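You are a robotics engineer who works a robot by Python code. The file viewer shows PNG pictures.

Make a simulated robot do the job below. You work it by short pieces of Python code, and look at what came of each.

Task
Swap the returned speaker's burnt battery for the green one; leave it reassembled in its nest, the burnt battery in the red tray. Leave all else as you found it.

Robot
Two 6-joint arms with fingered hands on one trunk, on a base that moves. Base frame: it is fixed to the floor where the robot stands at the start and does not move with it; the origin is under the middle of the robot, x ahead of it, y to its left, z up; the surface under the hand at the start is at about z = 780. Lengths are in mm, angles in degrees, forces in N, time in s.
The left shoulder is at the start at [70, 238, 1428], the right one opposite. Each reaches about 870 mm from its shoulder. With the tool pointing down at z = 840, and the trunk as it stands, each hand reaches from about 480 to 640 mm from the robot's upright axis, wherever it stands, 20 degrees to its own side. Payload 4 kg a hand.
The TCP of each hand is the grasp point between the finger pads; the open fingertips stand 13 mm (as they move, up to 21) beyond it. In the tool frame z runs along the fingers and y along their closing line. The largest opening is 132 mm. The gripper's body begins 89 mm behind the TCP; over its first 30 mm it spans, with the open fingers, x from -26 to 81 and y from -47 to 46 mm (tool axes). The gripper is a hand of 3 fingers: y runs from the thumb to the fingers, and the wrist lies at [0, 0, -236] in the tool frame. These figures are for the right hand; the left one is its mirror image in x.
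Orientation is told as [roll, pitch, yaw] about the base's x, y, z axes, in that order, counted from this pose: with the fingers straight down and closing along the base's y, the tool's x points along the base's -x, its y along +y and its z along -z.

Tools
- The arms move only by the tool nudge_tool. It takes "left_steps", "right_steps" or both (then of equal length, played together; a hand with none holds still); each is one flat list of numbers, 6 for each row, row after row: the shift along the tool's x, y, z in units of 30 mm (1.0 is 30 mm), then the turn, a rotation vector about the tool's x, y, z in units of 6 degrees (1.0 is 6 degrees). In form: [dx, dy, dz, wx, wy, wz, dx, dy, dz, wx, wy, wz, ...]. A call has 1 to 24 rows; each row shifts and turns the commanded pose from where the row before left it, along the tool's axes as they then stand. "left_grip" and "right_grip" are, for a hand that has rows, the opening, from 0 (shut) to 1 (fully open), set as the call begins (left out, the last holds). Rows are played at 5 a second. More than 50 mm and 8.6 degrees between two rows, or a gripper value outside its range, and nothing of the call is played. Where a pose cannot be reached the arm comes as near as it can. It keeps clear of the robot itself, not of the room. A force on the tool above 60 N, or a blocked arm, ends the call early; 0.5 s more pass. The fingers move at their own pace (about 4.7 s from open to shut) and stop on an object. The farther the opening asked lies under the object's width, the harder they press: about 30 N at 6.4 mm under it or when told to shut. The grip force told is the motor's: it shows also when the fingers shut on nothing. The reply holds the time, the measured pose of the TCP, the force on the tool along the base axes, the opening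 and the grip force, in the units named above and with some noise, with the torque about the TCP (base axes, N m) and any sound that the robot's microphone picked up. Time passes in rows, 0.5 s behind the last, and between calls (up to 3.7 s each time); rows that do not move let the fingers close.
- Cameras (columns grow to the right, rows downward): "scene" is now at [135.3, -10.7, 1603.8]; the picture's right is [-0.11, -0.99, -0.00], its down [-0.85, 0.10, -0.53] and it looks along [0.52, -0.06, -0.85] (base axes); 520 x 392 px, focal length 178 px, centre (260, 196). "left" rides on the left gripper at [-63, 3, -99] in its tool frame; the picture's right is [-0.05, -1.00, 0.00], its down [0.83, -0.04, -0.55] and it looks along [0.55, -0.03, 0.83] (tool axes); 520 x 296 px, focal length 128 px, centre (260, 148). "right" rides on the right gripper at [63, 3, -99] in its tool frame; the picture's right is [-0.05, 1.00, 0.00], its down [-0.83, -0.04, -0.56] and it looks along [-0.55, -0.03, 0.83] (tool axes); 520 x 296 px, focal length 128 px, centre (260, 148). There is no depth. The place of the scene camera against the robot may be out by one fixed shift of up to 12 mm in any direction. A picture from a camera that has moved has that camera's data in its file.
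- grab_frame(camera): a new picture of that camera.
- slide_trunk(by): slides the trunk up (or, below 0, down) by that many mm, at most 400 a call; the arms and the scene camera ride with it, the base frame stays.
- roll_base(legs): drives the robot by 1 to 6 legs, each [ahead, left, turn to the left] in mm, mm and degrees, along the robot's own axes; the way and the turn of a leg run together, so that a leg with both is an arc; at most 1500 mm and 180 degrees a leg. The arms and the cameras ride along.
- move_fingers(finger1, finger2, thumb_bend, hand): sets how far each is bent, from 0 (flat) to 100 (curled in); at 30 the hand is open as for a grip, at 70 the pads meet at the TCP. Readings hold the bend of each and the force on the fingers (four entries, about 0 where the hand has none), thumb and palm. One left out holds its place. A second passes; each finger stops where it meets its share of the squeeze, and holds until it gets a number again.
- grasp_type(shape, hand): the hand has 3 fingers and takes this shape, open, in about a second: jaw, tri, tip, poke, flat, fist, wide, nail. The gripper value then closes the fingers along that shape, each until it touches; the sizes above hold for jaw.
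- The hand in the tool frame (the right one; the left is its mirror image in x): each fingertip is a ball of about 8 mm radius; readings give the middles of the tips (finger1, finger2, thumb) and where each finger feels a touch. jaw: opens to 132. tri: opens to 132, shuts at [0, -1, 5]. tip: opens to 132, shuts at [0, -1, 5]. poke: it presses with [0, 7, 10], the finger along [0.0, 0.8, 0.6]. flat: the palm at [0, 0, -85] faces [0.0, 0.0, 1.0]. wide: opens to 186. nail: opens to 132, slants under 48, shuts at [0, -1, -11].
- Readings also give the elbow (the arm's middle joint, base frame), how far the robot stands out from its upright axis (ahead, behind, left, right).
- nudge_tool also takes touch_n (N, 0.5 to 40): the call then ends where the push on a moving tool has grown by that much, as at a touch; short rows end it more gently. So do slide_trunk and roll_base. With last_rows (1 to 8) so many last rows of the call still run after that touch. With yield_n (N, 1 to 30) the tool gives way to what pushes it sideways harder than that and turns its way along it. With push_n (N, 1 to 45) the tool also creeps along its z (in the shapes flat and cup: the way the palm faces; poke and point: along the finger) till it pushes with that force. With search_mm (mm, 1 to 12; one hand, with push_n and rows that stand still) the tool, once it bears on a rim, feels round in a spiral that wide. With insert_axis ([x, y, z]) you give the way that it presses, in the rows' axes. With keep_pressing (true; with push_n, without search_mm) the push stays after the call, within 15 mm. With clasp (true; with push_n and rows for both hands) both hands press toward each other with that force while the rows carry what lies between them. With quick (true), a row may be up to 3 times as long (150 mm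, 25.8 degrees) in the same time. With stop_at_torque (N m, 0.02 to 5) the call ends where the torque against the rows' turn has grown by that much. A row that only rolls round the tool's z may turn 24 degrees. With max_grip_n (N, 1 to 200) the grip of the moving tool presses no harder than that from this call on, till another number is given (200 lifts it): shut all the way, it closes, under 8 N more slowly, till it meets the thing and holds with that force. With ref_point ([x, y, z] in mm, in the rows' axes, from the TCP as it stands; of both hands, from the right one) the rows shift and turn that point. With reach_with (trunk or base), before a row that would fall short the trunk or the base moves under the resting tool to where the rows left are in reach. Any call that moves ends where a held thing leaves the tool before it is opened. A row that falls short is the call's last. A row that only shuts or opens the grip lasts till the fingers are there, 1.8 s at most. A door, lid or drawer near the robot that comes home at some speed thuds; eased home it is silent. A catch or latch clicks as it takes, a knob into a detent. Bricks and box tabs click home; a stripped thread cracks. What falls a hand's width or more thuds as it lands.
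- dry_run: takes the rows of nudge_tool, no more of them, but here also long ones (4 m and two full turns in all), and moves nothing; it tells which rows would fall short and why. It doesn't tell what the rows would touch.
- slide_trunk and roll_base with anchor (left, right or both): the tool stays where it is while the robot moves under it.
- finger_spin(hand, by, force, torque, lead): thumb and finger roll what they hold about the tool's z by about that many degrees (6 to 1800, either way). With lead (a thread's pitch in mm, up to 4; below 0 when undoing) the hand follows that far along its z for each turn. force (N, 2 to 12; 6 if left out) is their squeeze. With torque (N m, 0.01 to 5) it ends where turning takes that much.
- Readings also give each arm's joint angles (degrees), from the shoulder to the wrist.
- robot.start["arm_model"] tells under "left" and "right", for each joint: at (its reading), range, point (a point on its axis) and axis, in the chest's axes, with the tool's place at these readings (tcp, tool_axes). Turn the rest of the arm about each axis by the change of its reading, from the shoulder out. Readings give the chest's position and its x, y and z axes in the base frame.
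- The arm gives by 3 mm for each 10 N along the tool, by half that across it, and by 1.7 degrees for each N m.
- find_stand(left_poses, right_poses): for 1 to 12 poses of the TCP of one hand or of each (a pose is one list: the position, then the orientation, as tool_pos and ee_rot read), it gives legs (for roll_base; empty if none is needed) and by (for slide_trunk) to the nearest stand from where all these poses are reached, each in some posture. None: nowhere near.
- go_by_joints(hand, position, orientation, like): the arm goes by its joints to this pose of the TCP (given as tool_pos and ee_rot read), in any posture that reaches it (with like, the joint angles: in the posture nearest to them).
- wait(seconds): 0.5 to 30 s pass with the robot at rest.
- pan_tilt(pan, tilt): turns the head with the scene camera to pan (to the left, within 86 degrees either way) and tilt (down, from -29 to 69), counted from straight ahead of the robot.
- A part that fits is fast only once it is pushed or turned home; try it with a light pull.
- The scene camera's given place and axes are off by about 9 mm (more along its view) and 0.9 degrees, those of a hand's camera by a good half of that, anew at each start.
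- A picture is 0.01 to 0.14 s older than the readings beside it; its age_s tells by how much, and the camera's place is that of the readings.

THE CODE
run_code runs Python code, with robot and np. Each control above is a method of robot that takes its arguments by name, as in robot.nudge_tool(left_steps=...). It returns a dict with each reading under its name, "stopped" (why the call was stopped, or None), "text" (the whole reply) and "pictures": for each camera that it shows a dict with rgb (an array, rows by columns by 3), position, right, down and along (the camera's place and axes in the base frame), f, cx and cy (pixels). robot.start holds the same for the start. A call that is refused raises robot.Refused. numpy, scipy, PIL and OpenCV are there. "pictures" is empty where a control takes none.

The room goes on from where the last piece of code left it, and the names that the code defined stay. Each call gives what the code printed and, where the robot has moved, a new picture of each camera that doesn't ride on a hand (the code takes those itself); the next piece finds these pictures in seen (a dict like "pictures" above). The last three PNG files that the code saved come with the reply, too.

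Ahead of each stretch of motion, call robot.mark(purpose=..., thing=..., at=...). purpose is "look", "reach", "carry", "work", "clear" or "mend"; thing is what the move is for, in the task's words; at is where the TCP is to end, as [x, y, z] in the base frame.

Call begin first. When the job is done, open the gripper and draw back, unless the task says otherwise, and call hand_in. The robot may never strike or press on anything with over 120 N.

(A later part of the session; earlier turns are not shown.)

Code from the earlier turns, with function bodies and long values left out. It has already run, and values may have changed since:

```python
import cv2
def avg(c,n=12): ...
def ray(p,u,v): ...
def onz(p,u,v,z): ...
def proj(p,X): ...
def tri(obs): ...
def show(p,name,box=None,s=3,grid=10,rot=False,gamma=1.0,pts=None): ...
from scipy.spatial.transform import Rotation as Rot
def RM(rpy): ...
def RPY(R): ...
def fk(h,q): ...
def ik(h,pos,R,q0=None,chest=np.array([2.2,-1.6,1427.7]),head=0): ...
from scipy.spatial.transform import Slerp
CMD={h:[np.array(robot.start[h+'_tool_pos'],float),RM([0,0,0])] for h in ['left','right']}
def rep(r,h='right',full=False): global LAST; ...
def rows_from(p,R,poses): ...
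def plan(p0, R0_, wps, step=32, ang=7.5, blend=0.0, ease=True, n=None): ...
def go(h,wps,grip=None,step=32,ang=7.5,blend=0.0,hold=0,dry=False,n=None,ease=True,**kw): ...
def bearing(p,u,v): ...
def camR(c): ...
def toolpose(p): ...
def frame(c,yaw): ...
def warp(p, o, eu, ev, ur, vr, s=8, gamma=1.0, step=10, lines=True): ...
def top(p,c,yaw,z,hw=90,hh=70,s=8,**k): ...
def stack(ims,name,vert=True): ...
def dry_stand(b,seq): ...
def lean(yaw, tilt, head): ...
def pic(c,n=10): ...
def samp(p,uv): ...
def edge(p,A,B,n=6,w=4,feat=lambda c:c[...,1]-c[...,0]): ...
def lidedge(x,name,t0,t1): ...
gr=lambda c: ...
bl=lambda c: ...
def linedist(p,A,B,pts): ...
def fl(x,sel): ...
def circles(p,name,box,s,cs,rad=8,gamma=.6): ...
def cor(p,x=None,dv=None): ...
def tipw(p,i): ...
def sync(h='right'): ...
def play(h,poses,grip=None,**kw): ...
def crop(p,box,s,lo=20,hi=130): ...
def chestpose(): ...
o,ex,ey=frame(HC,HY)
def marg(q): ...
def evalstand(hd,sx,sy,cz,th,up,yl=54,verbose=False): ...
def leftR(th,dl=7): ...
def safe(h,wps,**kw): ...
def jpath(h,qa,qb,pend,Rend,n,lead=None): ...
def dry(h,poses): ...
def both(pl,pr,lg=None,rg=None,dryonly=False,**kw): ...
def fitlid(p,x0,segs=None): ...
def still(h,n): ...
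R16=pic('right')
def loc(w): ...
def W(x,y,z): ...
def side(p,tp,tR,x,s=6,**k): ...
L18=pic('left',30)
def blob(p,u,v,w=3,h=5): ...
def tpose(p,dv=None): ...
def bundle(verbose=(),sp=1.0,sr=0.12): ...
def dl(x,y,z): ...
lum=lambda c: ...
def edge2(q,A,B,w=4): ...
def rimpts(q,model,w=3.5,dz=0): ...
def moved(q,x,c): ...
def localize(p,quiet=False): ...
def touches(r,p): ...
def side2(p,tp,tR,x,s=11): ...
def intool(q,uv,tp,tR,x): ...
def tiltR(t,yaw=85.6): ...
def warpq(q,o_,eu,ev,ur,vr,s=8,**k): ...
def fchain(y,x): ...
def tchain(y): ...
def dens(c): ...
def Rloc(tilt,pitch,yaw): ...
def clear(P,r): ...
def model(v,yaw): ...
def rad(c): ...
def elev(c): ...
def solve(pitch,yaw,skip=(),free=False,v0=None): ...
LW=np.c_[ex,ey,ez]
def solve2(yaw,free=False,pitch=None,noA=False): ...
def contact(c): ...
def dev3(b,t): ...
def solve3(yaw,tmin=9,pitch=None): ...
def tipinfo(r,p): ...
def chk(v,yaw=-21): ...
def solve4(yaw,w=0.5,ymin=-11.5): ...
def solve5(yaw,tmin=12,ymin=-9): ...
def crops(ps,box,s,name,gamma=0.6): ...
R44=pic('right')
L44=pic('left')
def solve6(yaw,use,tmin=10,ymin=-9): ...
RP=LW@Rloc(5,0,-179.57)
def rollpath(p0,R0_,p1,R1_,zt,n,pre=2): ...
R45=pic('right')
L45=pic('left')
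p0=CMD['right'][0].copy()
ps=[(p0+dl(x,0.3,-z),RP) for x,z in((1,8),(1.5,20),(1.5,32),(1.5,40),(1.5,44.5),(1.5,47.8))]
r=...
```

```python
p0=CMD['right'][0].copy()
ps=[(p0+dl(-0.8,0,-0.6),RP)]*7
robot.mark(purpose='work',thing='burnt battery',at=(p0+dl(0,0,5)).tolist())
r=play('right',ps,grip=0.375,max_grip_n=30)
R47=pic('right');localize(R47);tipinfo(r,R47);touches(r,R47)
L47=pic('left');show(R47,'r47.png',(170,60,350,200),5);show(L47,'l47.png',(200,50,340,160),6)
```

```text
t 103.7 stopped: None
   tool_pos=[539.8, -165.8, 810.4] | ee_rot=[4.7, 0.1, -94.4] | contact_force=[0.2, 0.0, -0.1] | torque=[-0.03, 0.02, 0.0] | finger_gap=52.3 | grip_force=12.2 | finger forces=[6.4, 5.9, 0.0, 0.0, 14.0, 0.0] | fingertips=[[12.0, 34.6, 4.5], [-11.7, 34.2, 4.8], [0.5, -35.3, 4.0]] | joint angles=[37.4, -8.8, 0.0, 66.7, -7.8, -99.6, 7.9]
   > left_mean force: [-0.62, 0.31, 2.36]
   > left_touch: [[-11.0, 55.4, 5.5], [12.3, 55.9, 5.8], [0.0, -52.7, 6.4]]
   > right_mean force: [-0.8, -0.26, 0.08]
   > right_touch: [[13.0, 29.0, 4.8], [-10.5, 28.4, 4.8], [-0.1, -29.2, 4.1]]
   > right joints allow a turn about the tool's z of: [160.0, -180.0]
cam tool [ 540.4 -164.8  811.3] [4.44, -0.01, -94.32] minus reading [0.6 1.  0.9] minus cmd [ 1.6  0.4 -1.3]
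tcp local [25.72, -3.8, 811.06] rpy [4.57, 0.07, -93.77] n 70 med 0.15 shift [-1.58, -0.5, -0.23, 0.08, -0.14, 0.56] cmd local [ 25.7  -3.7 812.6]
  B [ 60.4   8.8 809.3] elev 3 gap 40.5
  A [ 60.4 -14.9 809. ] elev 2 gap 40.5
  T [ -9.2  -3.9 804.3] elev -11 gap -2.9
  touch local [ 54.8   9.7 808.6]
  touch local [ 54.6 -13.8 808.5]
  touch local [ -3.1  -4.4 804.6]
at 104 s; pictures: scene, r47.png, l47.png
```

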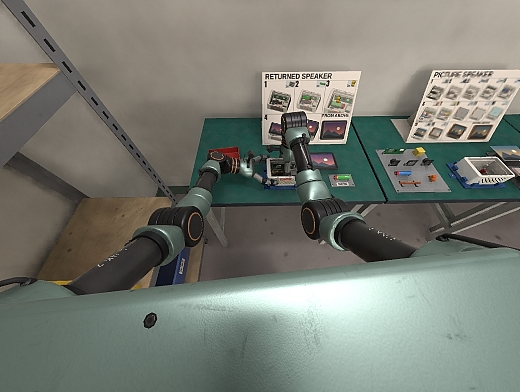

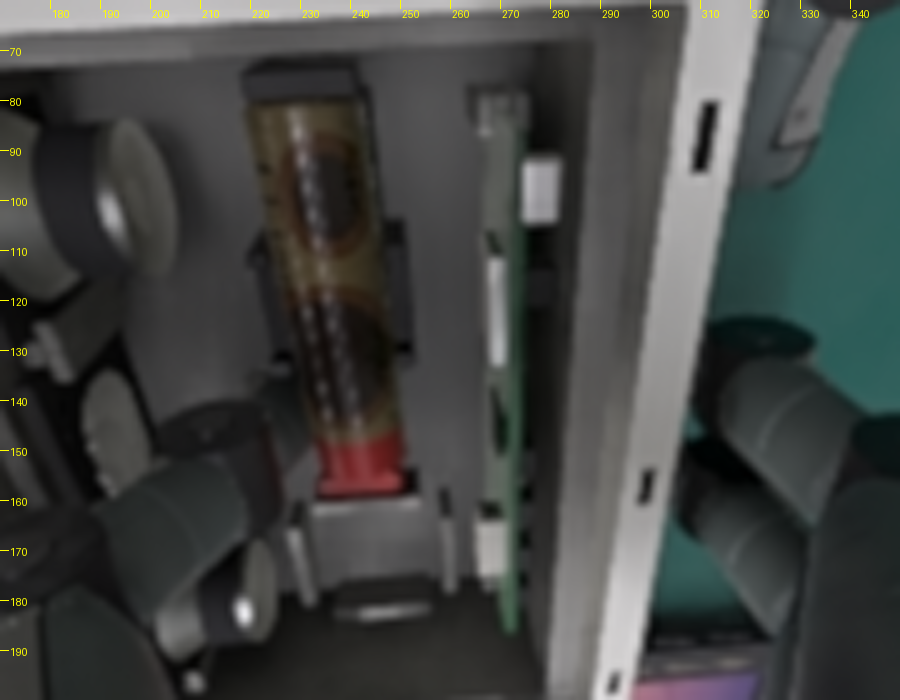

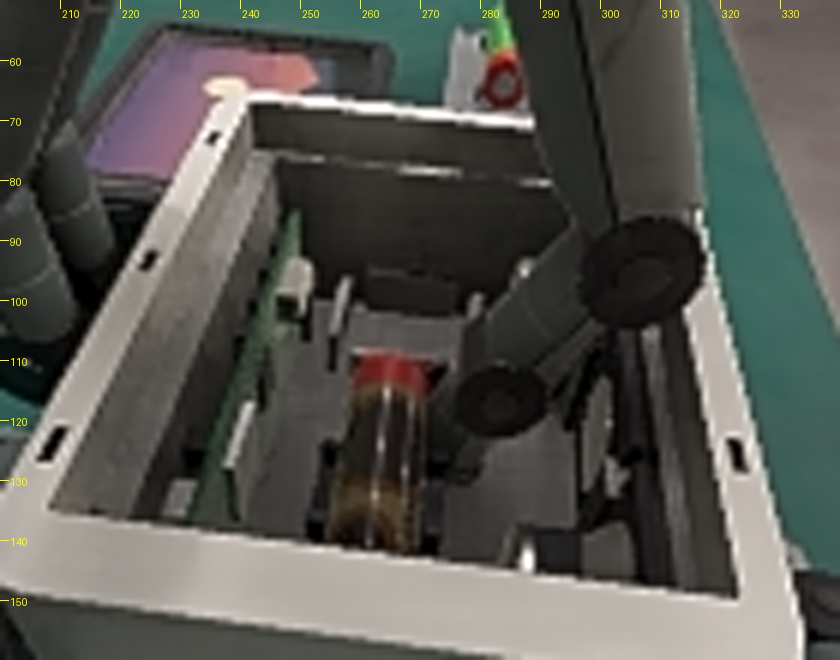

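```python
PIV=CMD['right'][0]+RP@np.array([0,34.4,4.7]);PRY0=CMD['right'][0].copy()
def pry(a,dz=0):
    Q=Rot.from_rotvec(ey*np.radians(a)).as_matrix();return (PIV+Q@(PRY0-PIV)+[0,0,dz],Q@RP)
print(loc(pry(4)[0]+pry(4)[1]@[0,-35.3,4]),loc(PRY0+RP@[0,-35.3,4]))
ps=[pry(0)]*4+[pry(a,-0.15*a) for a in (0.8,1.6,2.4,3.2,4,4,4)]
if dry('right',ps):
    r=play('right',ps,grip=0.345,max_grip_n=28)
    R48=pic('right');localize(R48);tipinfo(r,R48);touches(r,R48)
    L48=pic('left');show(R48,'r48.png',(170,60,350,200),5);show(L48,'l48.png',(200,50,340,160),6)
```

```text
[ -9.3  -4.  810.4] [ -9.1  -4.  805.5]
11 rows; max 0.4 mm 0.8 deg; every row is in reach
right fingertips at the last pose, as now bent (base frame): [[574.0, -156.0, 809.0], [572.0, -180.0, 809.0], [504.0, -163.0, 809.0]]
t 106.1 stopped: None
   tool_pos=[539.7, -165.8, 812.9] | ee_rot=[1.8, 0.1, -94.0] | contact_force=[-0.2, 0.2, -2.0] | torque=[-0.04, -0.44, 0.05] | finger_gap=51.4 | grip_force=27.2 | finger forces=[13.3, 13.0, 0.0, 0.0, 28.3, 0.0] | fingertips=[[12.0, 34.6, 4.5], [-11.6, 33.2, 5.1], [0.1, -34.1, 3.8]] | joint angles=[40.1, -8.3, 0.0, 62.7, -6.7, -101.0, 8.0]
   > left_mean force: [-0.02, 0.99, 5.06]
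   > left_touch: [[-10.1, 54.5, 4.3], [11.3, 55.0, 4.4], [-0.1, -52.3, 5.5]]
   > right_mean force: [-0.69, -0.41, -1.65]
   > right_touch: [[11.7, 28.7, 4.5], [-11.3, 28.1, 5.1], [0.6, -28.6, 3.0]]
   > right joints allow a turn about the tool's z of: [160.0, -180.0]
cam tool [ 540.5 -164.4  813.1] [1.65, 0.06, -93.97] minus reading [0.8 1.4 0.2] minus cmd [ 1.5  0.8 -1.3]
tcp local [25.84, -3.68, 811.34] rpy [2.01, 0.61, -93.8] n 77 med 0.21 shift [-1.55, -0.76, -1.74, 0.52, -0.4, 0.17] cmd local [ 25.9  -3.7 814.4]
  B [ 60.4   8.9 808.2] elev 1 gap 40.5
  A [ 59.4 -14.7 807.3] elev 1 gap 39.5
  T [ -8.1  -4.1 806.4] elev -2 gap -4.2
  touch local [ 54.5   8.5 808. ]
  touch local [ 54.3 -14.5 807.1]
  touch local [ -2.6  -3.5 807.3]
at 106 s; pictures: scene, r48.png, l48.png
```

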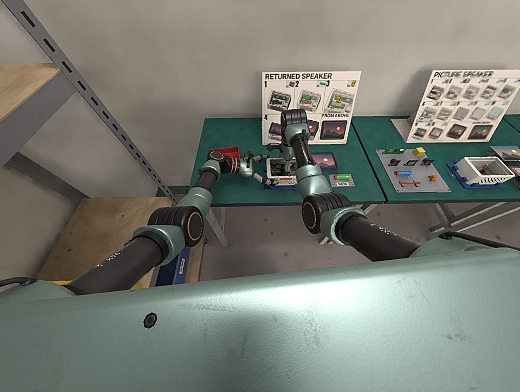

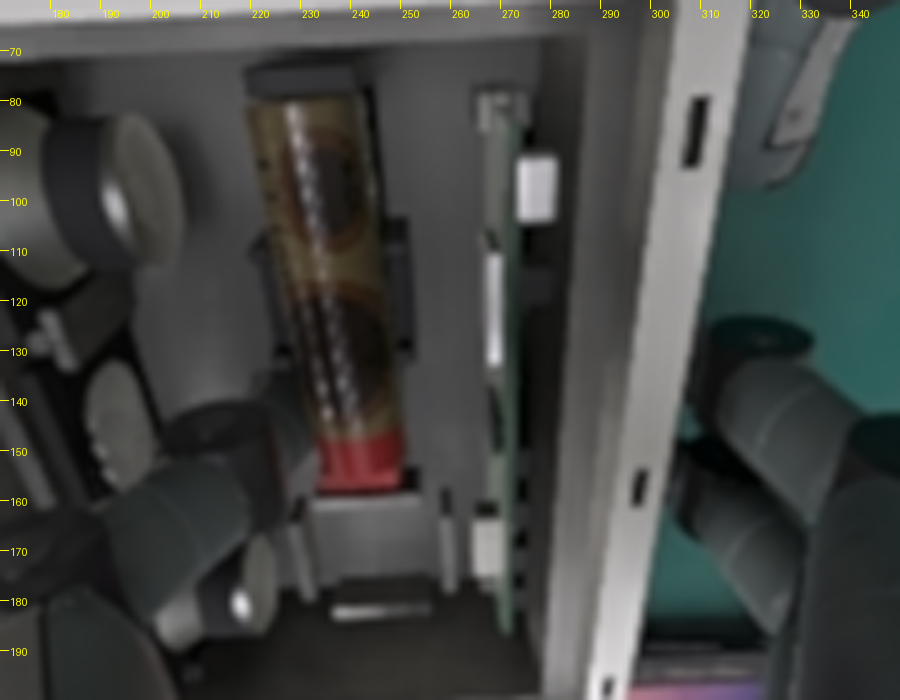

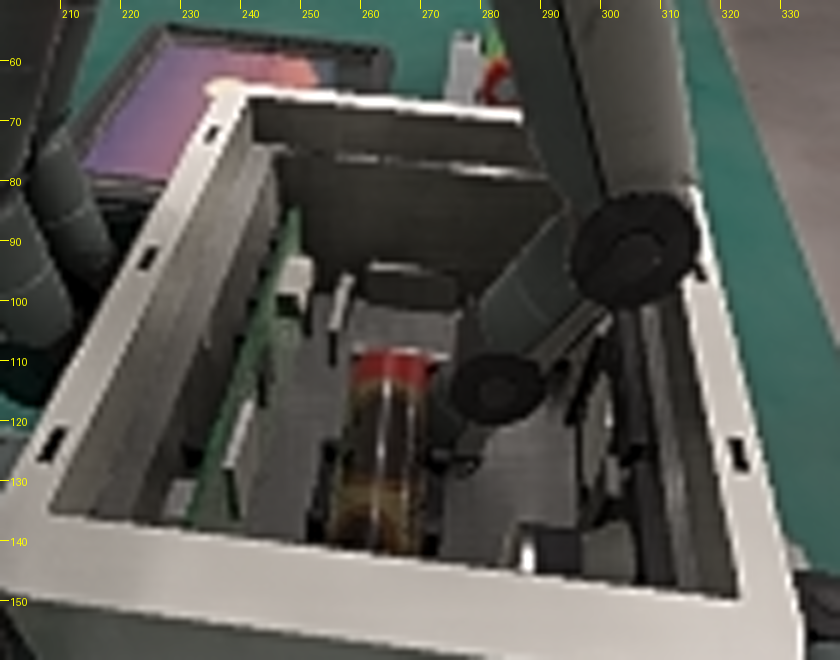

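```python
ps=[pry(a,-0.6-0.3*(a-4)) for a in (4.8,5.6,6.4,7.2,8,8,8)]
if dry('right',ps):
    r=play('right',ps)
    R49=pic('right');localize(R49);tipinfo(r,R49);touches(r,R49)
    L49=pic('left');show(R49,'r49.png',(170,60,350,200),5);show(L49,'l49.png',(200,50,340,160),6)
```

```text
7 rows; max 0.3 mm 0.8 deg; every row is in reach
right fingertips at the last pose, as now bent (base frame): [[574.0, -156.0, 808.0], [571.0, -180.0, 808.0], [505.0, -163.0, 812.0]]
t 107.4 stopped: stopped in row 3 (right hand): the held thing left the tool; the commanded pose is now the measured one
   tool_pos=[540.0, -165.7, 812.7] | ee_rot=[0.1, 0.2, -94.0] | contact_force=[-2.7, -0.1, -1.2] | torque=[-0.03, -0.26, 0.03] | finger_gap=51.4 | grip_force=27.9 | finger forces=[12.8, 12.5, 0.1, 0.0, 28.1, 0.0] | fingertips=[[11.7, 32.3, 4.7], [-11.6, 33.2, 5.1], [0.7, -34.7, 4.8]] | joint angles=[41.8, -8.1, 0.0, 59.8, -6.0, -101.5, 8.2]
   > left_touch: [[-10.9, 55.2, 4.9], [11.4, 56.2, 5.0], [-0.1, -53.4, 4.2]]
   > right_touch: [[13.0, 27.9, 4.7], [-11.6, 28.1, 4.8], [-0.3, -29.4, 2.5]]
   > right joints allow a turn about the tool's z of: [160.0, -180.0]
   > stopped in row 3 (right hand): the held thing left the tool; the commanded pose is now the measured one
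sync [ 540.5 -164.5  812.2] [-0.04, 0.18, -93.89]
cam tool [ 540.5 -164.5  812.2] [-0.04, 0.18, -93.89] minus reading [ 0.5  1.2 -0.5] minus cmd [ 0. -0.  0.]
tcp local [26.19, -3.85, 812.26] rpy [1.14, 0.25, -93.61] n 67 med 0.14 shift [-1.19, -0.86, 0.06, -0.01, -1.18, 0.27] cmd local [ 27.3  -2.9 812.2]
  B [ 58.4   8.5 808.3] elev 2 gap 38.5
  A [ 59.7 -14.8 807.8] elev 1 gap 39.8
  T [ -8.4  -3.8 806.8] elev -0 gap -3.9
  touch local [ 53.9   9.7 808.2]
  touch local [ 54.6 -14.9 808. ]
  touch local [ -3.1  -4.7 809.2]
at 107 s; pictures: scene, r49.png, l49.png
```

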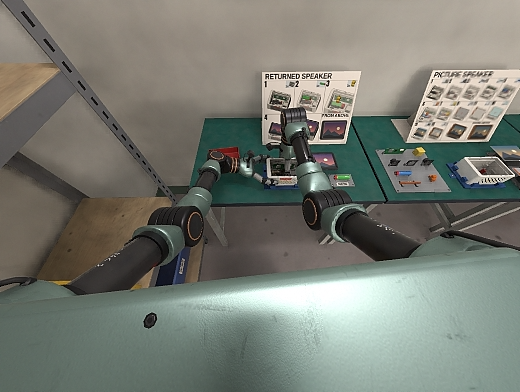

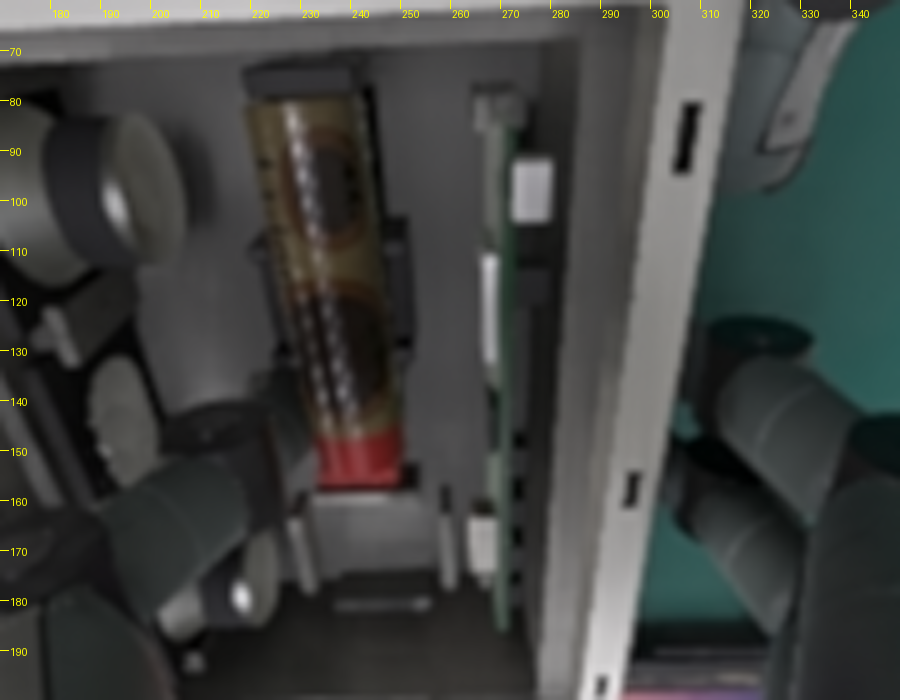

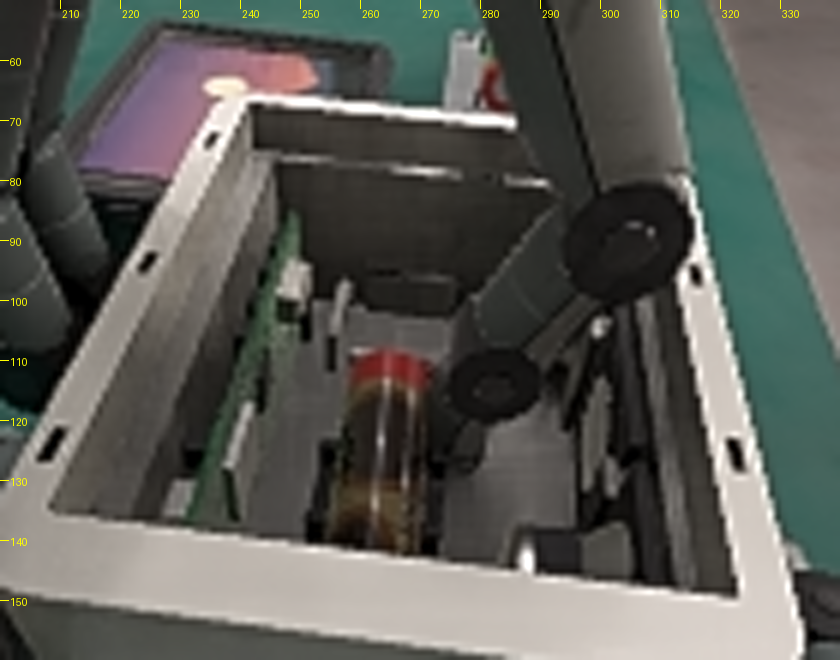

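```python
print(r['text'][-700:])
crops([L47,L48,L49],(245,100,285,145),11,'cl.png');crops([R47,R48,R49],(212,68,262,168),9,'cr.png')
```

```text
.0]
right_fingertips: [[11.7, 32.3, 4.7], [-11.6, 33.2, 5.1], [0.7, -34.7, 4.8]]
right_touch: [[13.0, 27.9, 4.7], [-11.6, 28.1, 4.8], [-0.3, -29.4, 2.5]]
right_joint angles: [41.8, -8.1, 0.0, 59.8, -6.0, -101.5, 8.2]
right_elbow: [222.1, -191.0, 1013.0]
right joints allow a turn about the tool's z of: [160.0, -180.0]
trunk travel left (down, up): [-678.0, 262.0]
robot x, y, heading: [-82.4, 0.3, 0.1]
stands out: [690.0, 249.0, 303.0, 300.0]
chest position: [-77.3, -0.3, 1232.7]
chest axes: [[1.0, 0.0023, -0.0033], [-0.0023, 1.0, 0.0003], [0.0033, -0.0003, 1.0]]
head pan, tilt: [-6.4, 58.1]
stopped in row 3 (right hand): the held thing left the tool; the commanded pose is now the measured one
at 107 s; pictures: cl.png, cr.png
```

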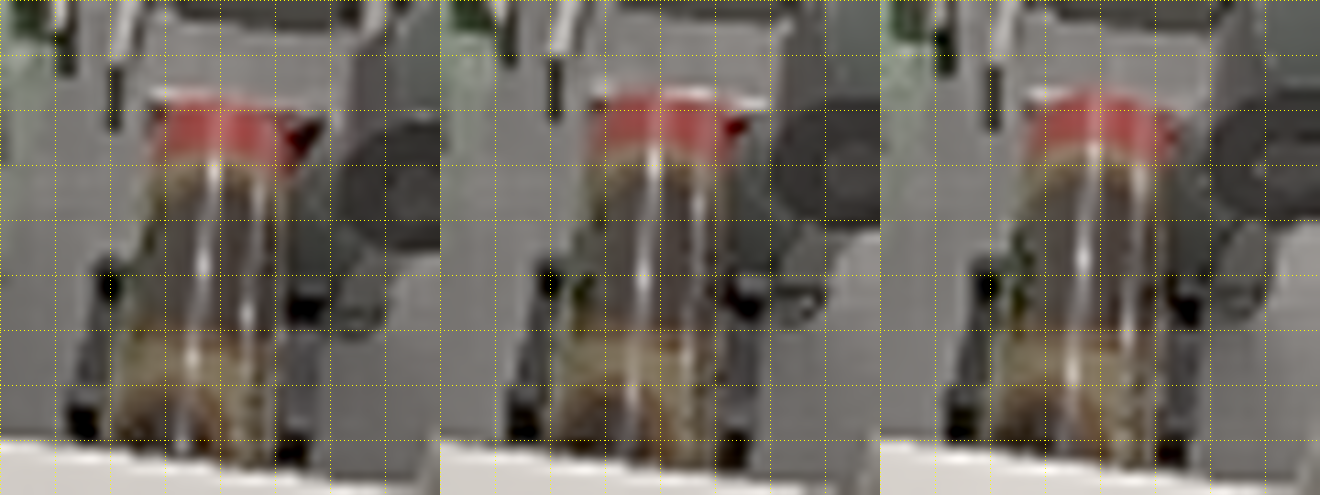

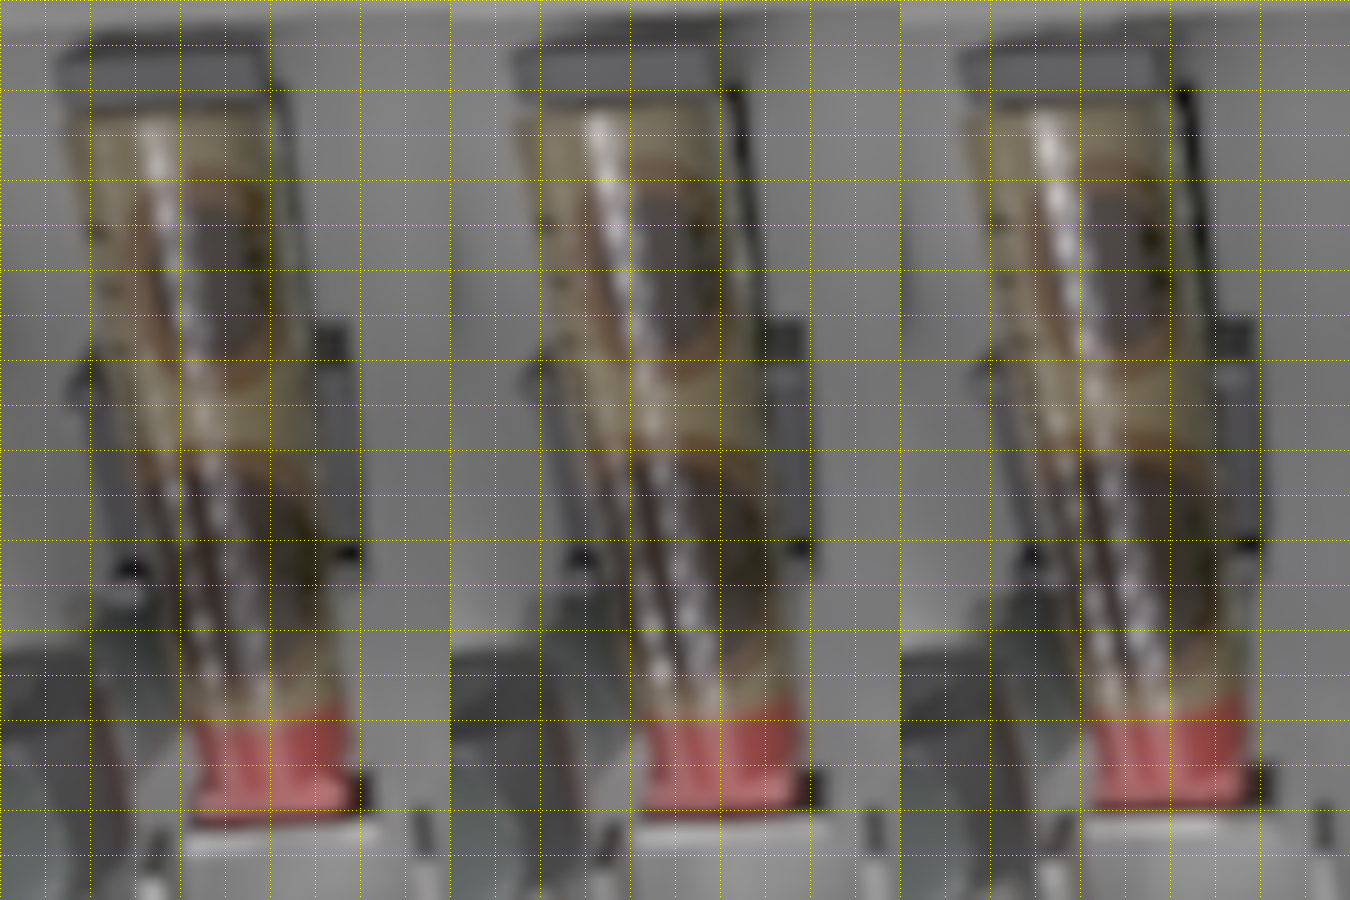

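```python
CMD['right']=[R49['tp2'].copy(),pry(5)[1]]
RP2=CMD['right'][1];PIV2=CMD['right'][0]+RP2@np.array([0,33,4.7]);PRY2=CMD['right'][0].copy()
def pry2(a,dz=0):
    Q=Rot.from_rotvec(ey*np.radians(a)).as_matrix();return (PIV2+Q@(PRY2-PIV2)+[0,0,dz],Q@RP2)
ps=[pry2(a,-0.2*a) for a in (0.5,1.2,1.9,2.6,3,3,3)]
if dry('right',ps):
    r=play('right',ps,max_grip_n=16)
    R50=pic('right');localize(R50);tipinfo(r,R50);touches(r,R50)
    L50=pic('left');crops([L47,L49,L50],(245,100,285,145),11,'cl.png');crops([R47,R49,R50],(212,68,262,168),9,'cr.png')
```

```text
7 rows; max 0.3 mm 0.7 deg; every row is in reach
right fingertips at the last pose, as now bent (base frame): [[573.0, -155.0, 807.0], [572.0, -179.0, 807.0], [505.0, -163.0, 812.0]]
t 108.9 stopped: None
   tool_pos=[540.1, -164.9, 813.5] | ee_rot=[-2.9, 0.3, -93.9] | contact_force=[-0.4, -0.2, -2.2] | torque=[-0.07, -0.32, 0.0] | finger_gap=51.6 | grip_force=16.1 | finger forces=[7.7, 7.6, 0.0, 0.0, 16.7, 0.0] | fingertips=[[11.7, 32.3, 4.7], [-11.6, 33.2, 5.1], [-0.1, -36.3, 4.5]] | joint angles=[44.8, -7.6, 0.0, 54.8, -4.8, -102.4, 8.7]
   > left_mean force: [1.0, 0.4, 0.37]
   > left_touch: [[-11.6, 55.0, 5.4], [12.3, 56.0, 4.7], [0.1, -53.5, 4.8]]
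   > right_mean force: [-1.01, -0.07, -2.3]
   > right_touch: [[12.4, 27.6, 4.7], [-10.7, 28.2, 5.5], [-0.2, -29.9, 3.6]]
   > right joints allow a turn about the tool's z of: [160.0, -180.0]
cam tool [ 541.  -165.1  815.1] [-3.08, 0.26, -93.99] minus reading [ 0.9 -0.2  1.6] minus cmd [1.4 0.3 1.7]
tcp local [26.87, -3.61, 813.93] rpy [-1.93, 0.33, -94.0] n 72 med 0.19 shift [-0.97, -0.07, -1.19, -0.01, -1.15, -0.02] cmd local [ 26.5  -3.9 813.4]
  B [ 58.9   8.5 808.2] elev 1 gap 39.0
  A [ 60.  -14.8 807.6] elev 1 gap 40.1
  T [ -9.6  -4.1 810.7] elev 15 gap -2.2
  touch local [ 54.1   9.2 808.4]
  touch local [ 55.  -13.9 807.4]
  touch local [ -3.1  -4.2 811.3]
at 113 s; pictures: scene, cl.png, cr.png
```

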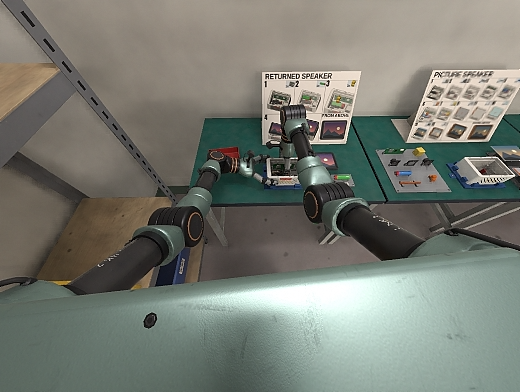

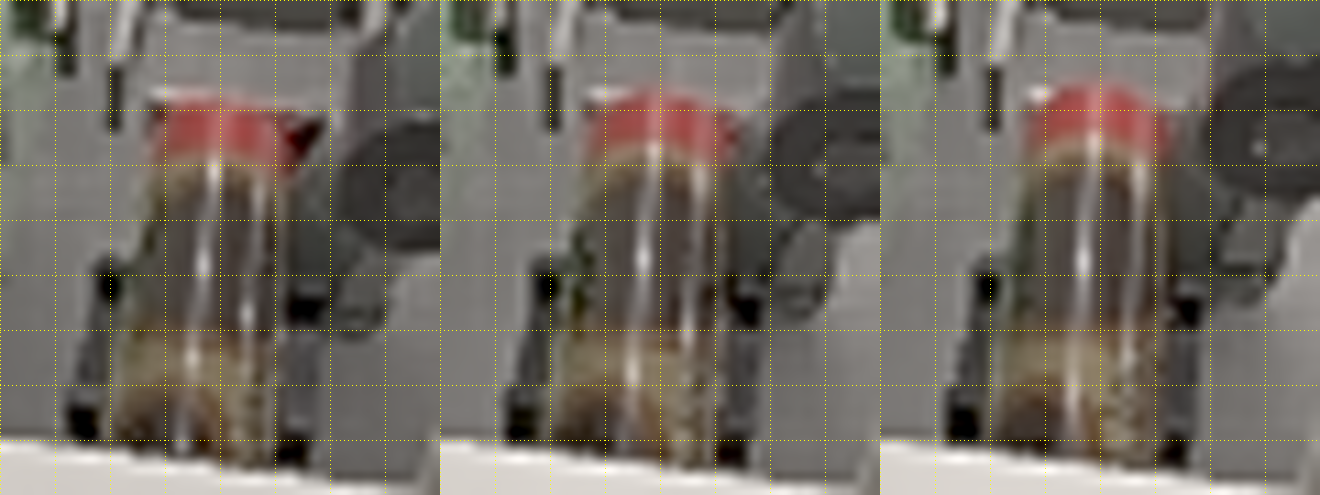

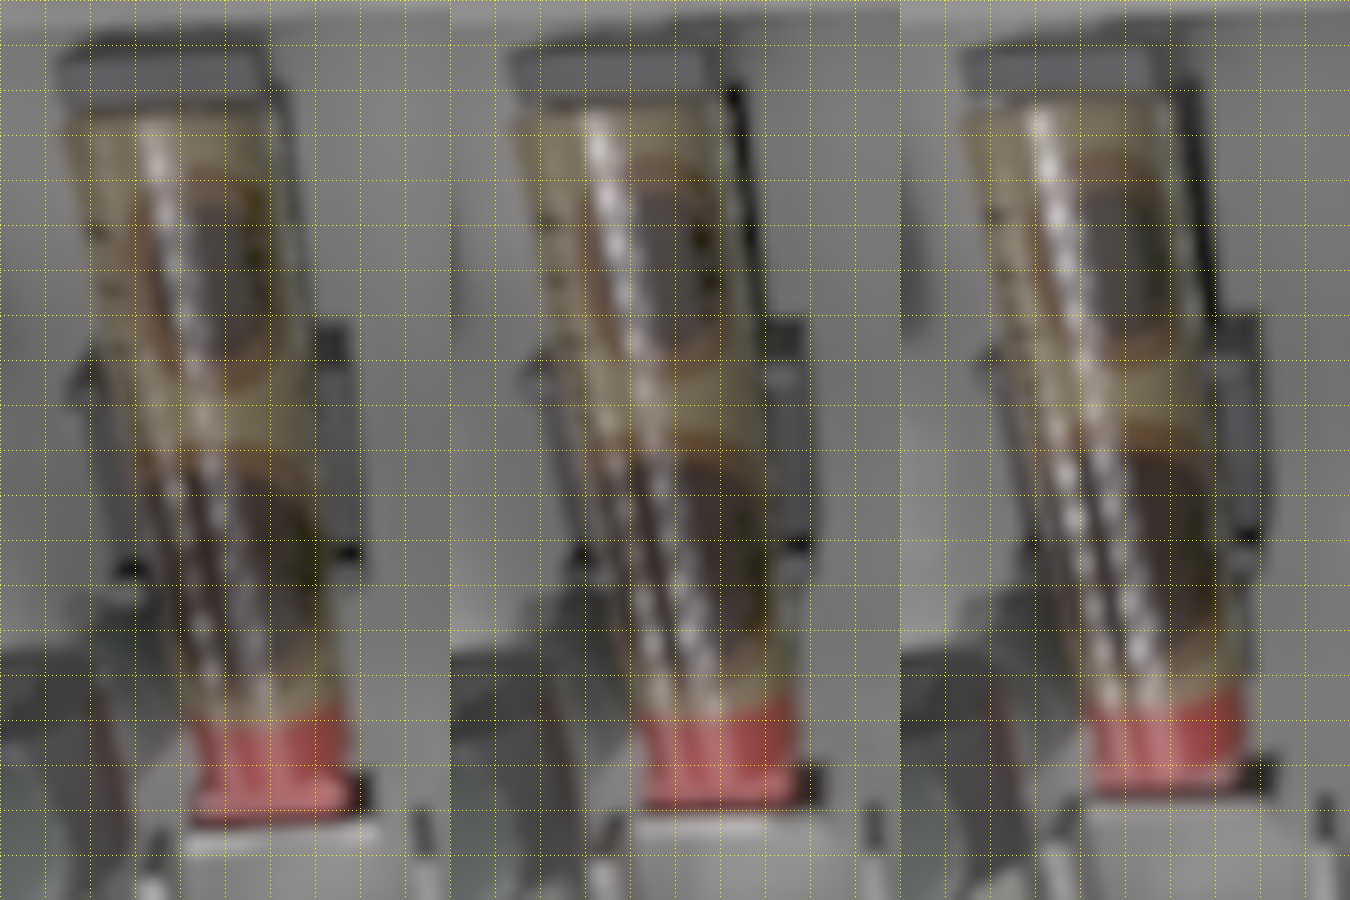

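```python
def shift(a,b,box,s=4):
    f=lambda p:cv2.GaussianBlur(cv2.resize(np.asarray(p['rgb']).astype(np.float32),None,fx=s,fy=s,interpolation=cv2.INTER_CUBIC),(0,0),1.5)
    A_,B_=f(a),f(b);x0,y0,x1,y1=[int(v*s) for v in box];m=6*s
    c=cv2.matchTemplate(B_[y0-m:y1+m,x0-m:x1+m],A_[y0:y1,x0:x1],cv2.TM_CCOEFF_NORMED);j,i=np.unravel_index(c.argmax(),c.shape)
    sub=lambda l,m_,r_:0.5*(l-r_)/(l-2*m_+r_)
    j=np.clip(j,1,c.shape[0]-2);i=np.clip(i,1,c.shape[1]-2)
    return np.round([(i+sub(*c[j,i-1:i+2])-m)/s,(j+sub(*c[j-1:j+2,i])-m)/s,c.max()],2).tolist()
L51=pic('left',20)
for n,p in (('48',L48),('49',L49),('50',L50),('51',L51)):
    print(n,'red',shift(L47,p,(259,111,269,118)),'mid',shift(L47,p,(257,126,268,135)),'rib',shift(L47,p,(251,96,261,112)),'clip',shift(L47,p,(250,123,256,138)))
print(L18.keys(),L18['dv'])
qL=cor(L18)
for z in (815.8,816.8): print(proj(qL,W(4.4,-7,z)),proj(qL,W(4.4,20,z)))
R51=pic('right',20);localize(R51)
crops([L47,L50,L51],(245,100,285,145),11,'cl.png');crops([R47,R50,R51],(212,68,262,168),9,'cr.png')
```

```text
48 red [0.02, -0.7, 0.98] mid [0.14, -0.08, 0.84] rib [0.05, -0.48, 0.97] clip [0.12, -0.18, 0.97]
49 red [-0.1, -1.14, 0.94] mid [0.01, 0.43, 0.91] rib [-0.13, 0.22, 0.94] clip [-0.06, -0.06, 0.97]
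50 red [-0.11, -1.68, 0.92] mid [0.18, -0.53, 0.87] rib [-0.11, 0.17, 0.96] clip [-0.01, 0.08, 0.97]
51 red [-0.12, -1.68, 0.91] mid [0.18, -0.53, 0.87] rib [-0.11, 0.17, 0.96] clip [-0.0, 0.08, 0.97]
dict_keys(['position', 'right', 'down', 'along', 'f', 'cx', 'cy', 'age_s', 'rgb', 'cam', 'tp', 'tR', 'read', 'rrot', 'tips', 'dv']) [ 0.1  0.5  0.1  0.  -0.  -0. ]
[265.9 114.5] [263.3 129.6]
[266.  113.8] [263.4 128.9]
cam tool [ 540.9 -165.1  815.1] [-3.08, 0.26, -93.98] minus reading [ 0.8 -0.2  1.6] minus cmd [1.3 0.3 1.7]
tcp local [26.79, -3.61, 814.0] rpy [-1.88, 0.35, -94.0] n 72 med 0.17 shift [-0.96, -0.07, -1.11, 0.0, -1.2, -0.03] cmd local [ 26.5  -3.9 813.4]
at 122 s; pictures: cl.png, cr.png
```

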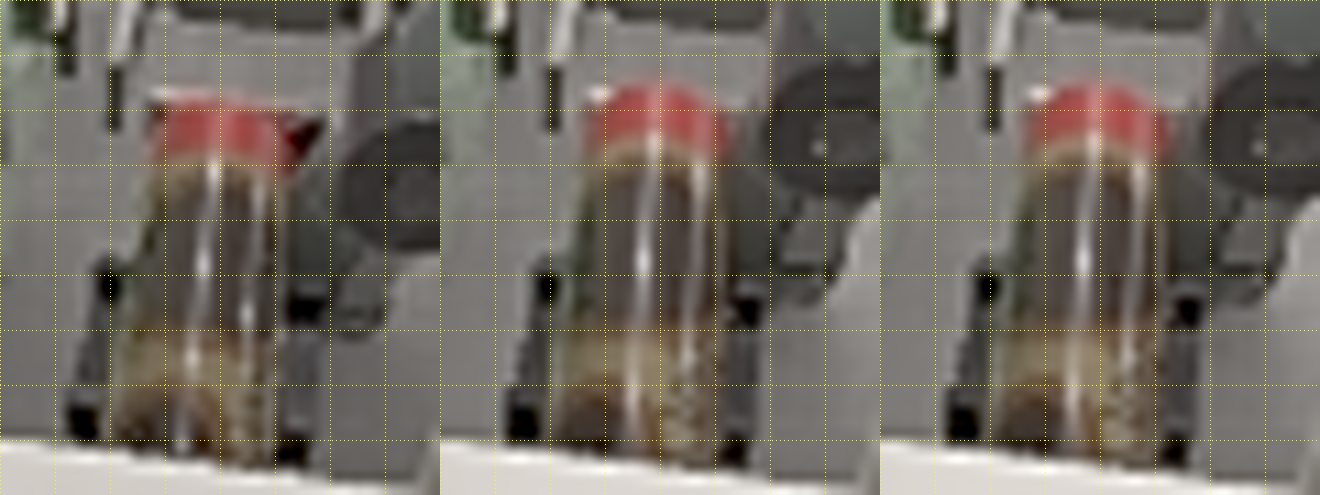

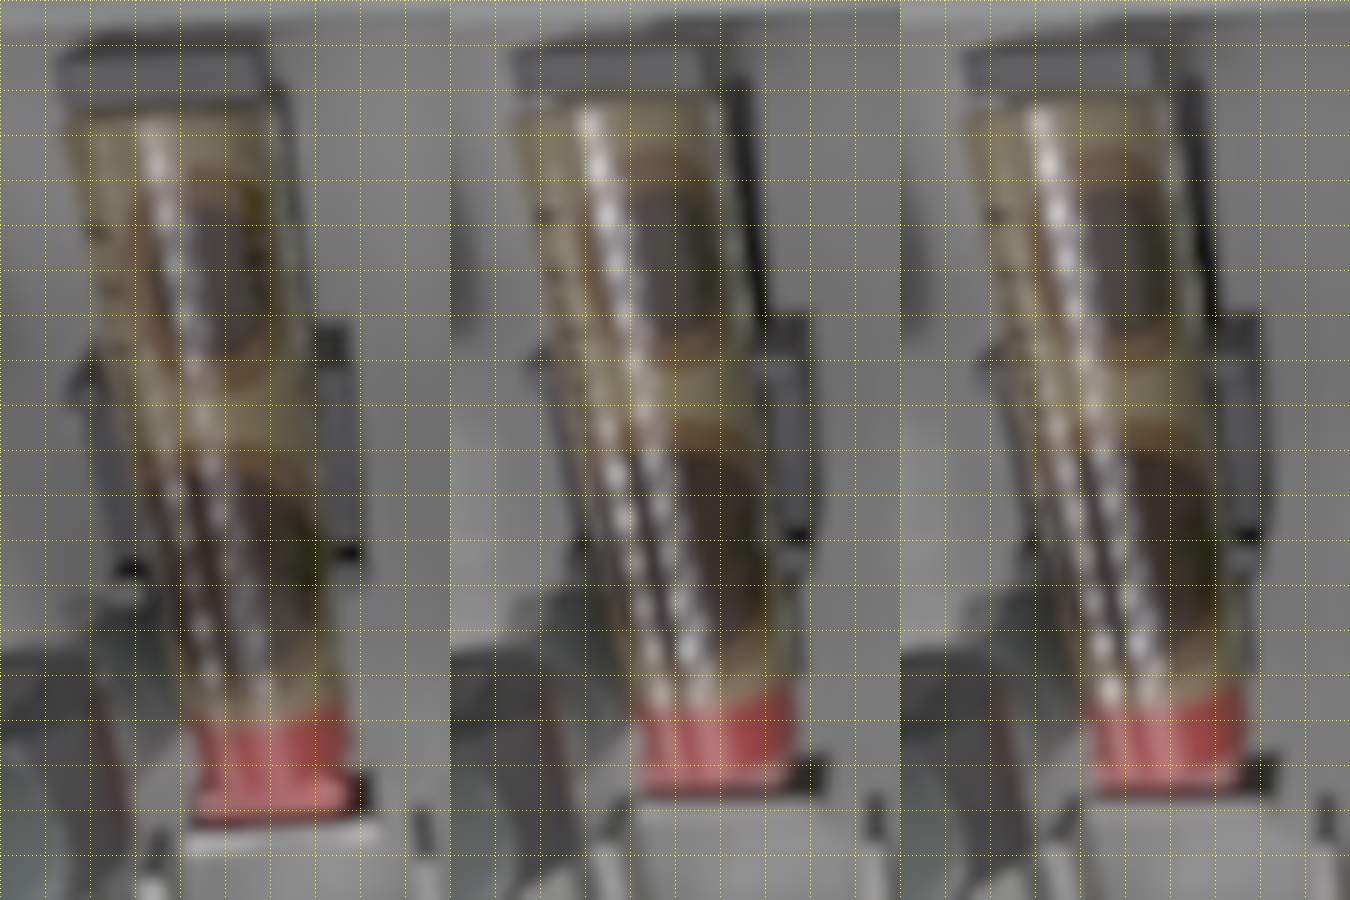

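```python
ps=[pry2(a,-0.2*a) for a in (3.6,4.3,5.0,5.6,5.6,5.6)]
if dry('right',ps):
    r=play('right',ps)
    R52=pic('right');localize(R52);tipinfo(r,R52);touches(r,R52)
    L52=pic('left');crops([L47,L50,L52],(245,100,285,145),11,'cl.png');crops([R47,R50,R52],(212,68,262,168),9,'cr.png')
    p=L52;print('red',shift(L47,p,(259,111,269,118)),'mid',shift(L47,p,(257,126,268,135)),'rib',shift(L47,p,(251,96,261,112)))
```

```text
6 rows; max 0.3 mm 0.7 deg; every row is in reach
right fingertips at the last pose, as now bent (base frame): [[574.0, -156.0, 807.0], [572.0, -179.0, 807.0], [504.0, -163.0, 815.0]]
t 125.0 stopped: None
   tool_pos=[541.2, -165.4, 814.9] | ee_rot=[-5.4, 0.3, -94.0] | contact_force=[-3.0, 0.4, -1.3] | torque=[-0.02, -0.45, 0.03] | finger_gap=51.7 | grip_force=15.7 | finger forces=[7.4, 7.6, 0.0, 0.1, 17.8, 0.0] | fingertips=[[11.7, 32.3, 4.7], [-11.6, 33.2, 5.1], [-0.1, -36.3, 4.5]] | joint angles=[47.7, -7.2, 0.0, 49.6, -3.7, -102.6, 9.0]
   > left_mean force: [1.21, 0.03, 1.21]
   > left_touch: [[-11.0, 55.0, 5.1], [11.5, 55.8, 4.8], [0.2, -52.1, 5.0]]
   > right_mean force: [-2.91, -0.45, -1.41]
   > right_touch: [[11.6, 27.9, 5.1], [-10.8, 29.1, 5.0], [0.0, -30.4, 3.5]]
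   > right joints allow a turn about the tool's z of: [160.0, -180.0]
cam tool [ 540.9 -165.1  815.7] [-5.51, 0.29, -93.9] minus reading [-0.3  0.3  0.8] minus cmd [1.  0.3 1.4]
tcp local [26.98, -3.81, 814.39] rpy [-3.93, 0.36, -93.59] n 74 med 0.14 shift [-0.8, -0.3, -1.34, -0.03, -1.58, 0.31] cmd local [ 26.8  -3.9 814.3]
  B [ 58.7   8.5 807.6] elev 1 gap 38.8
  A [ 60.  -14.7 806.9] elev 0 gap 40.1
  T [ -9.5  -4.6 812.4] elev 22 gap -1.7
  touch local [ 54.2   8.4 807.5]
  touch local [ 55.9 -14.  807.3]
  touch local [ -3.6  -4.4 813. ]
red [-0.31, -2.14, 0.89] mid [0.1, -0.7, 0.84] rib [-0.14, 0.27, 0.91]
at 129 s; pictures: scene, cl.png, cr.png
```

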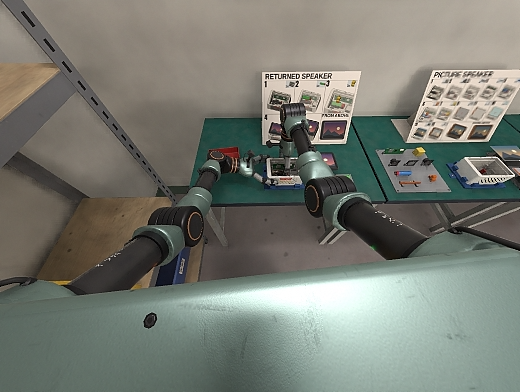

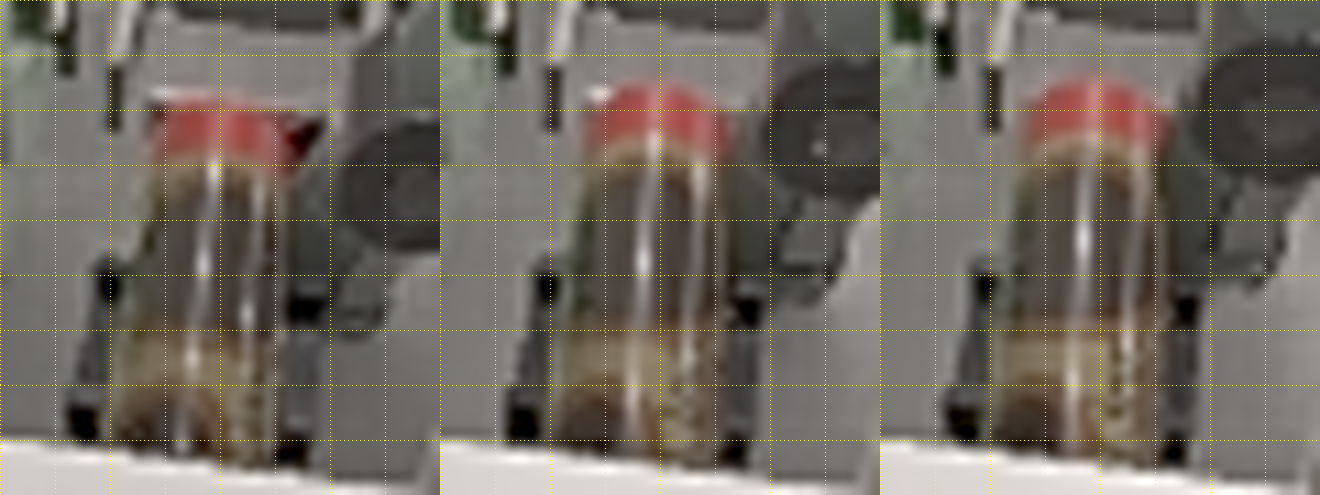

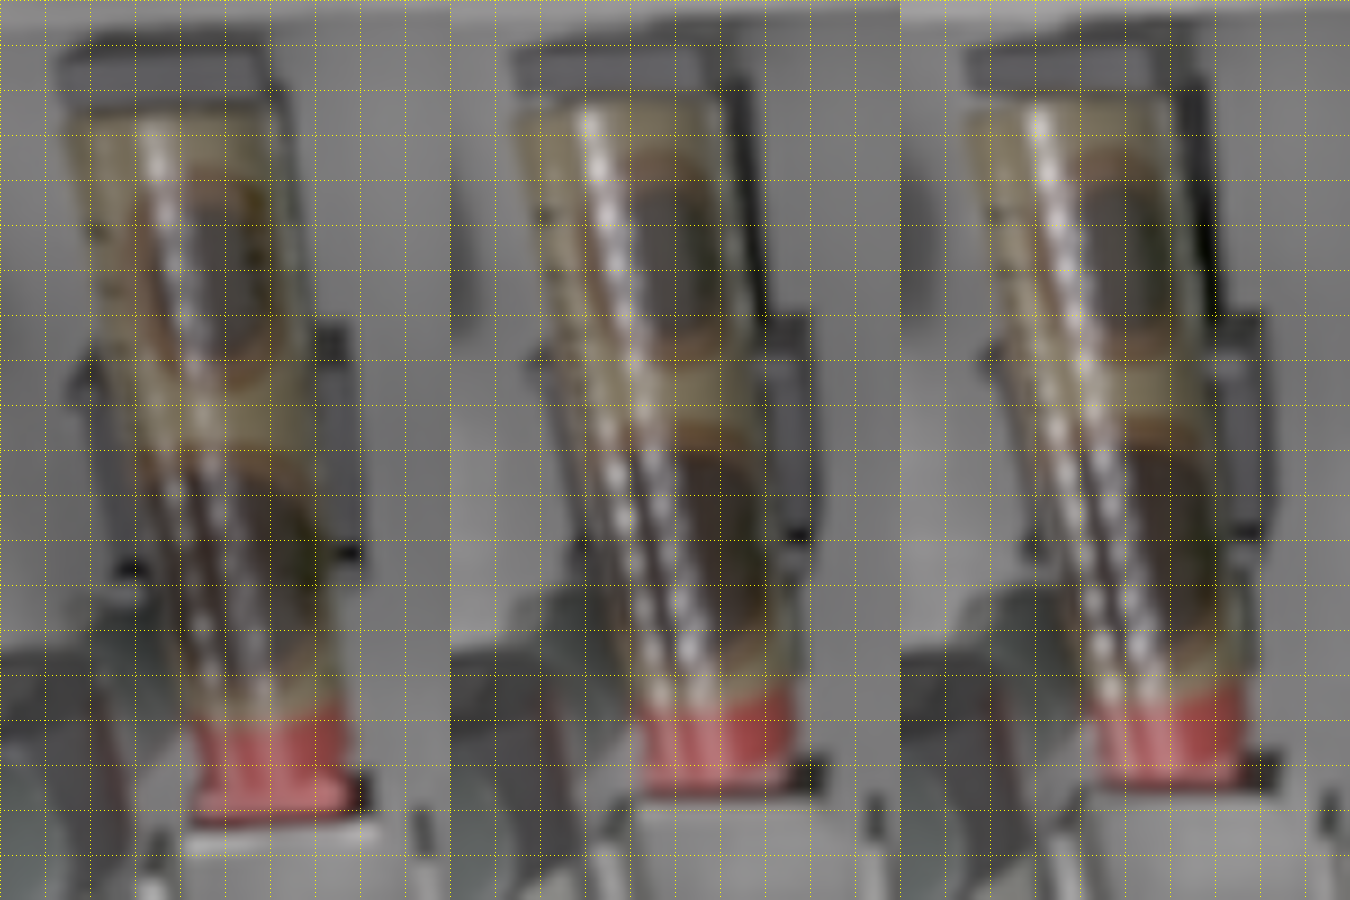

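```python
ps=[pry2(5.2,-1.1),pry2(4.8,-1.1),pry2(4.6,-1.1),pry2(4.6,-1.1)]
robot.mark(purpose='clear',thing='burnt battery',at=ps[-1][0].tolist())
r=play('right',ps,grip=0.455)
R53=pic('right');localize(R53);tipinfo(r,R53);touches(r,R53)
L53=pic('left');crops([L47,L52,L53],(245,100,285,145),11,'cl.png');crops([R47,R52,R53],(212,68,262,168),9,'cr.png')
p=L53;print('red',shift(L47,p,(259,111,269,118)),'mid',shift(L47,p,(257,126,268,135)),'rib',shift(L47,p,(251,96,261,112)))
```

```text
t 130.1 stopped: None
   tool_pos=[541.4, -165.5, 815.1] | ee_rot=[-4.9, 0.3, -93.9] | contact_force=[-0.3, -0.5, -0.3] | torque=[0.03, 0.04, -0.01] | finger_gap=59.8 | grip_force=0.1 | finger forces=[0.1, 0.1, 0.1, 0.0, 0.0, 0.0] | fingertips=[[12.5, 37.2, 5.3], [-12.3, 37.5, 5.9], [-0.2, -38.5, 5.0]] | joint angles=[47.2, -7.2, 0.0, 50.6, -3.9, -102.7, 8.9]
   > left_touch: [[-11.2, 55.3, 4.8], [11.2, 56.3, 5.5], [0.1, -53.3, 5.4]]
   > right joints allow a turn about the tool's z of: [160.0, -180.0]
cam tool [ 542.6 -165.   814.3] [-5.03, 0.4, -94.0] minus reading [ 1.2  0.5 -0.8] minus cmd [2.8 0.4 0.5]
tcp local [27.41, -3.83, 814.99] rpy [-4.59, 0.38, -93.55] n 71 med 0.18 shift [-2.11, -0.43, 0.69, -0.05, -0.44, 0.45] cmd local [ 26.7  -3.9 813.8]
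  B [ 63.8   9.5 806.8] elev 0 gap 43.9
  A [ 64.6 -15.3 806. ] elev -1 gap 44.7
  T [-11.4  -4.8 813.1] elev 22 gap 0.3
red [-0.23, -2.01, 0.89] mid [0.15, -0.78, 0.85] rib [-0.06, 0.09, 0.94]
at 130 s; pictures: scene, cl.png, cr.png
```

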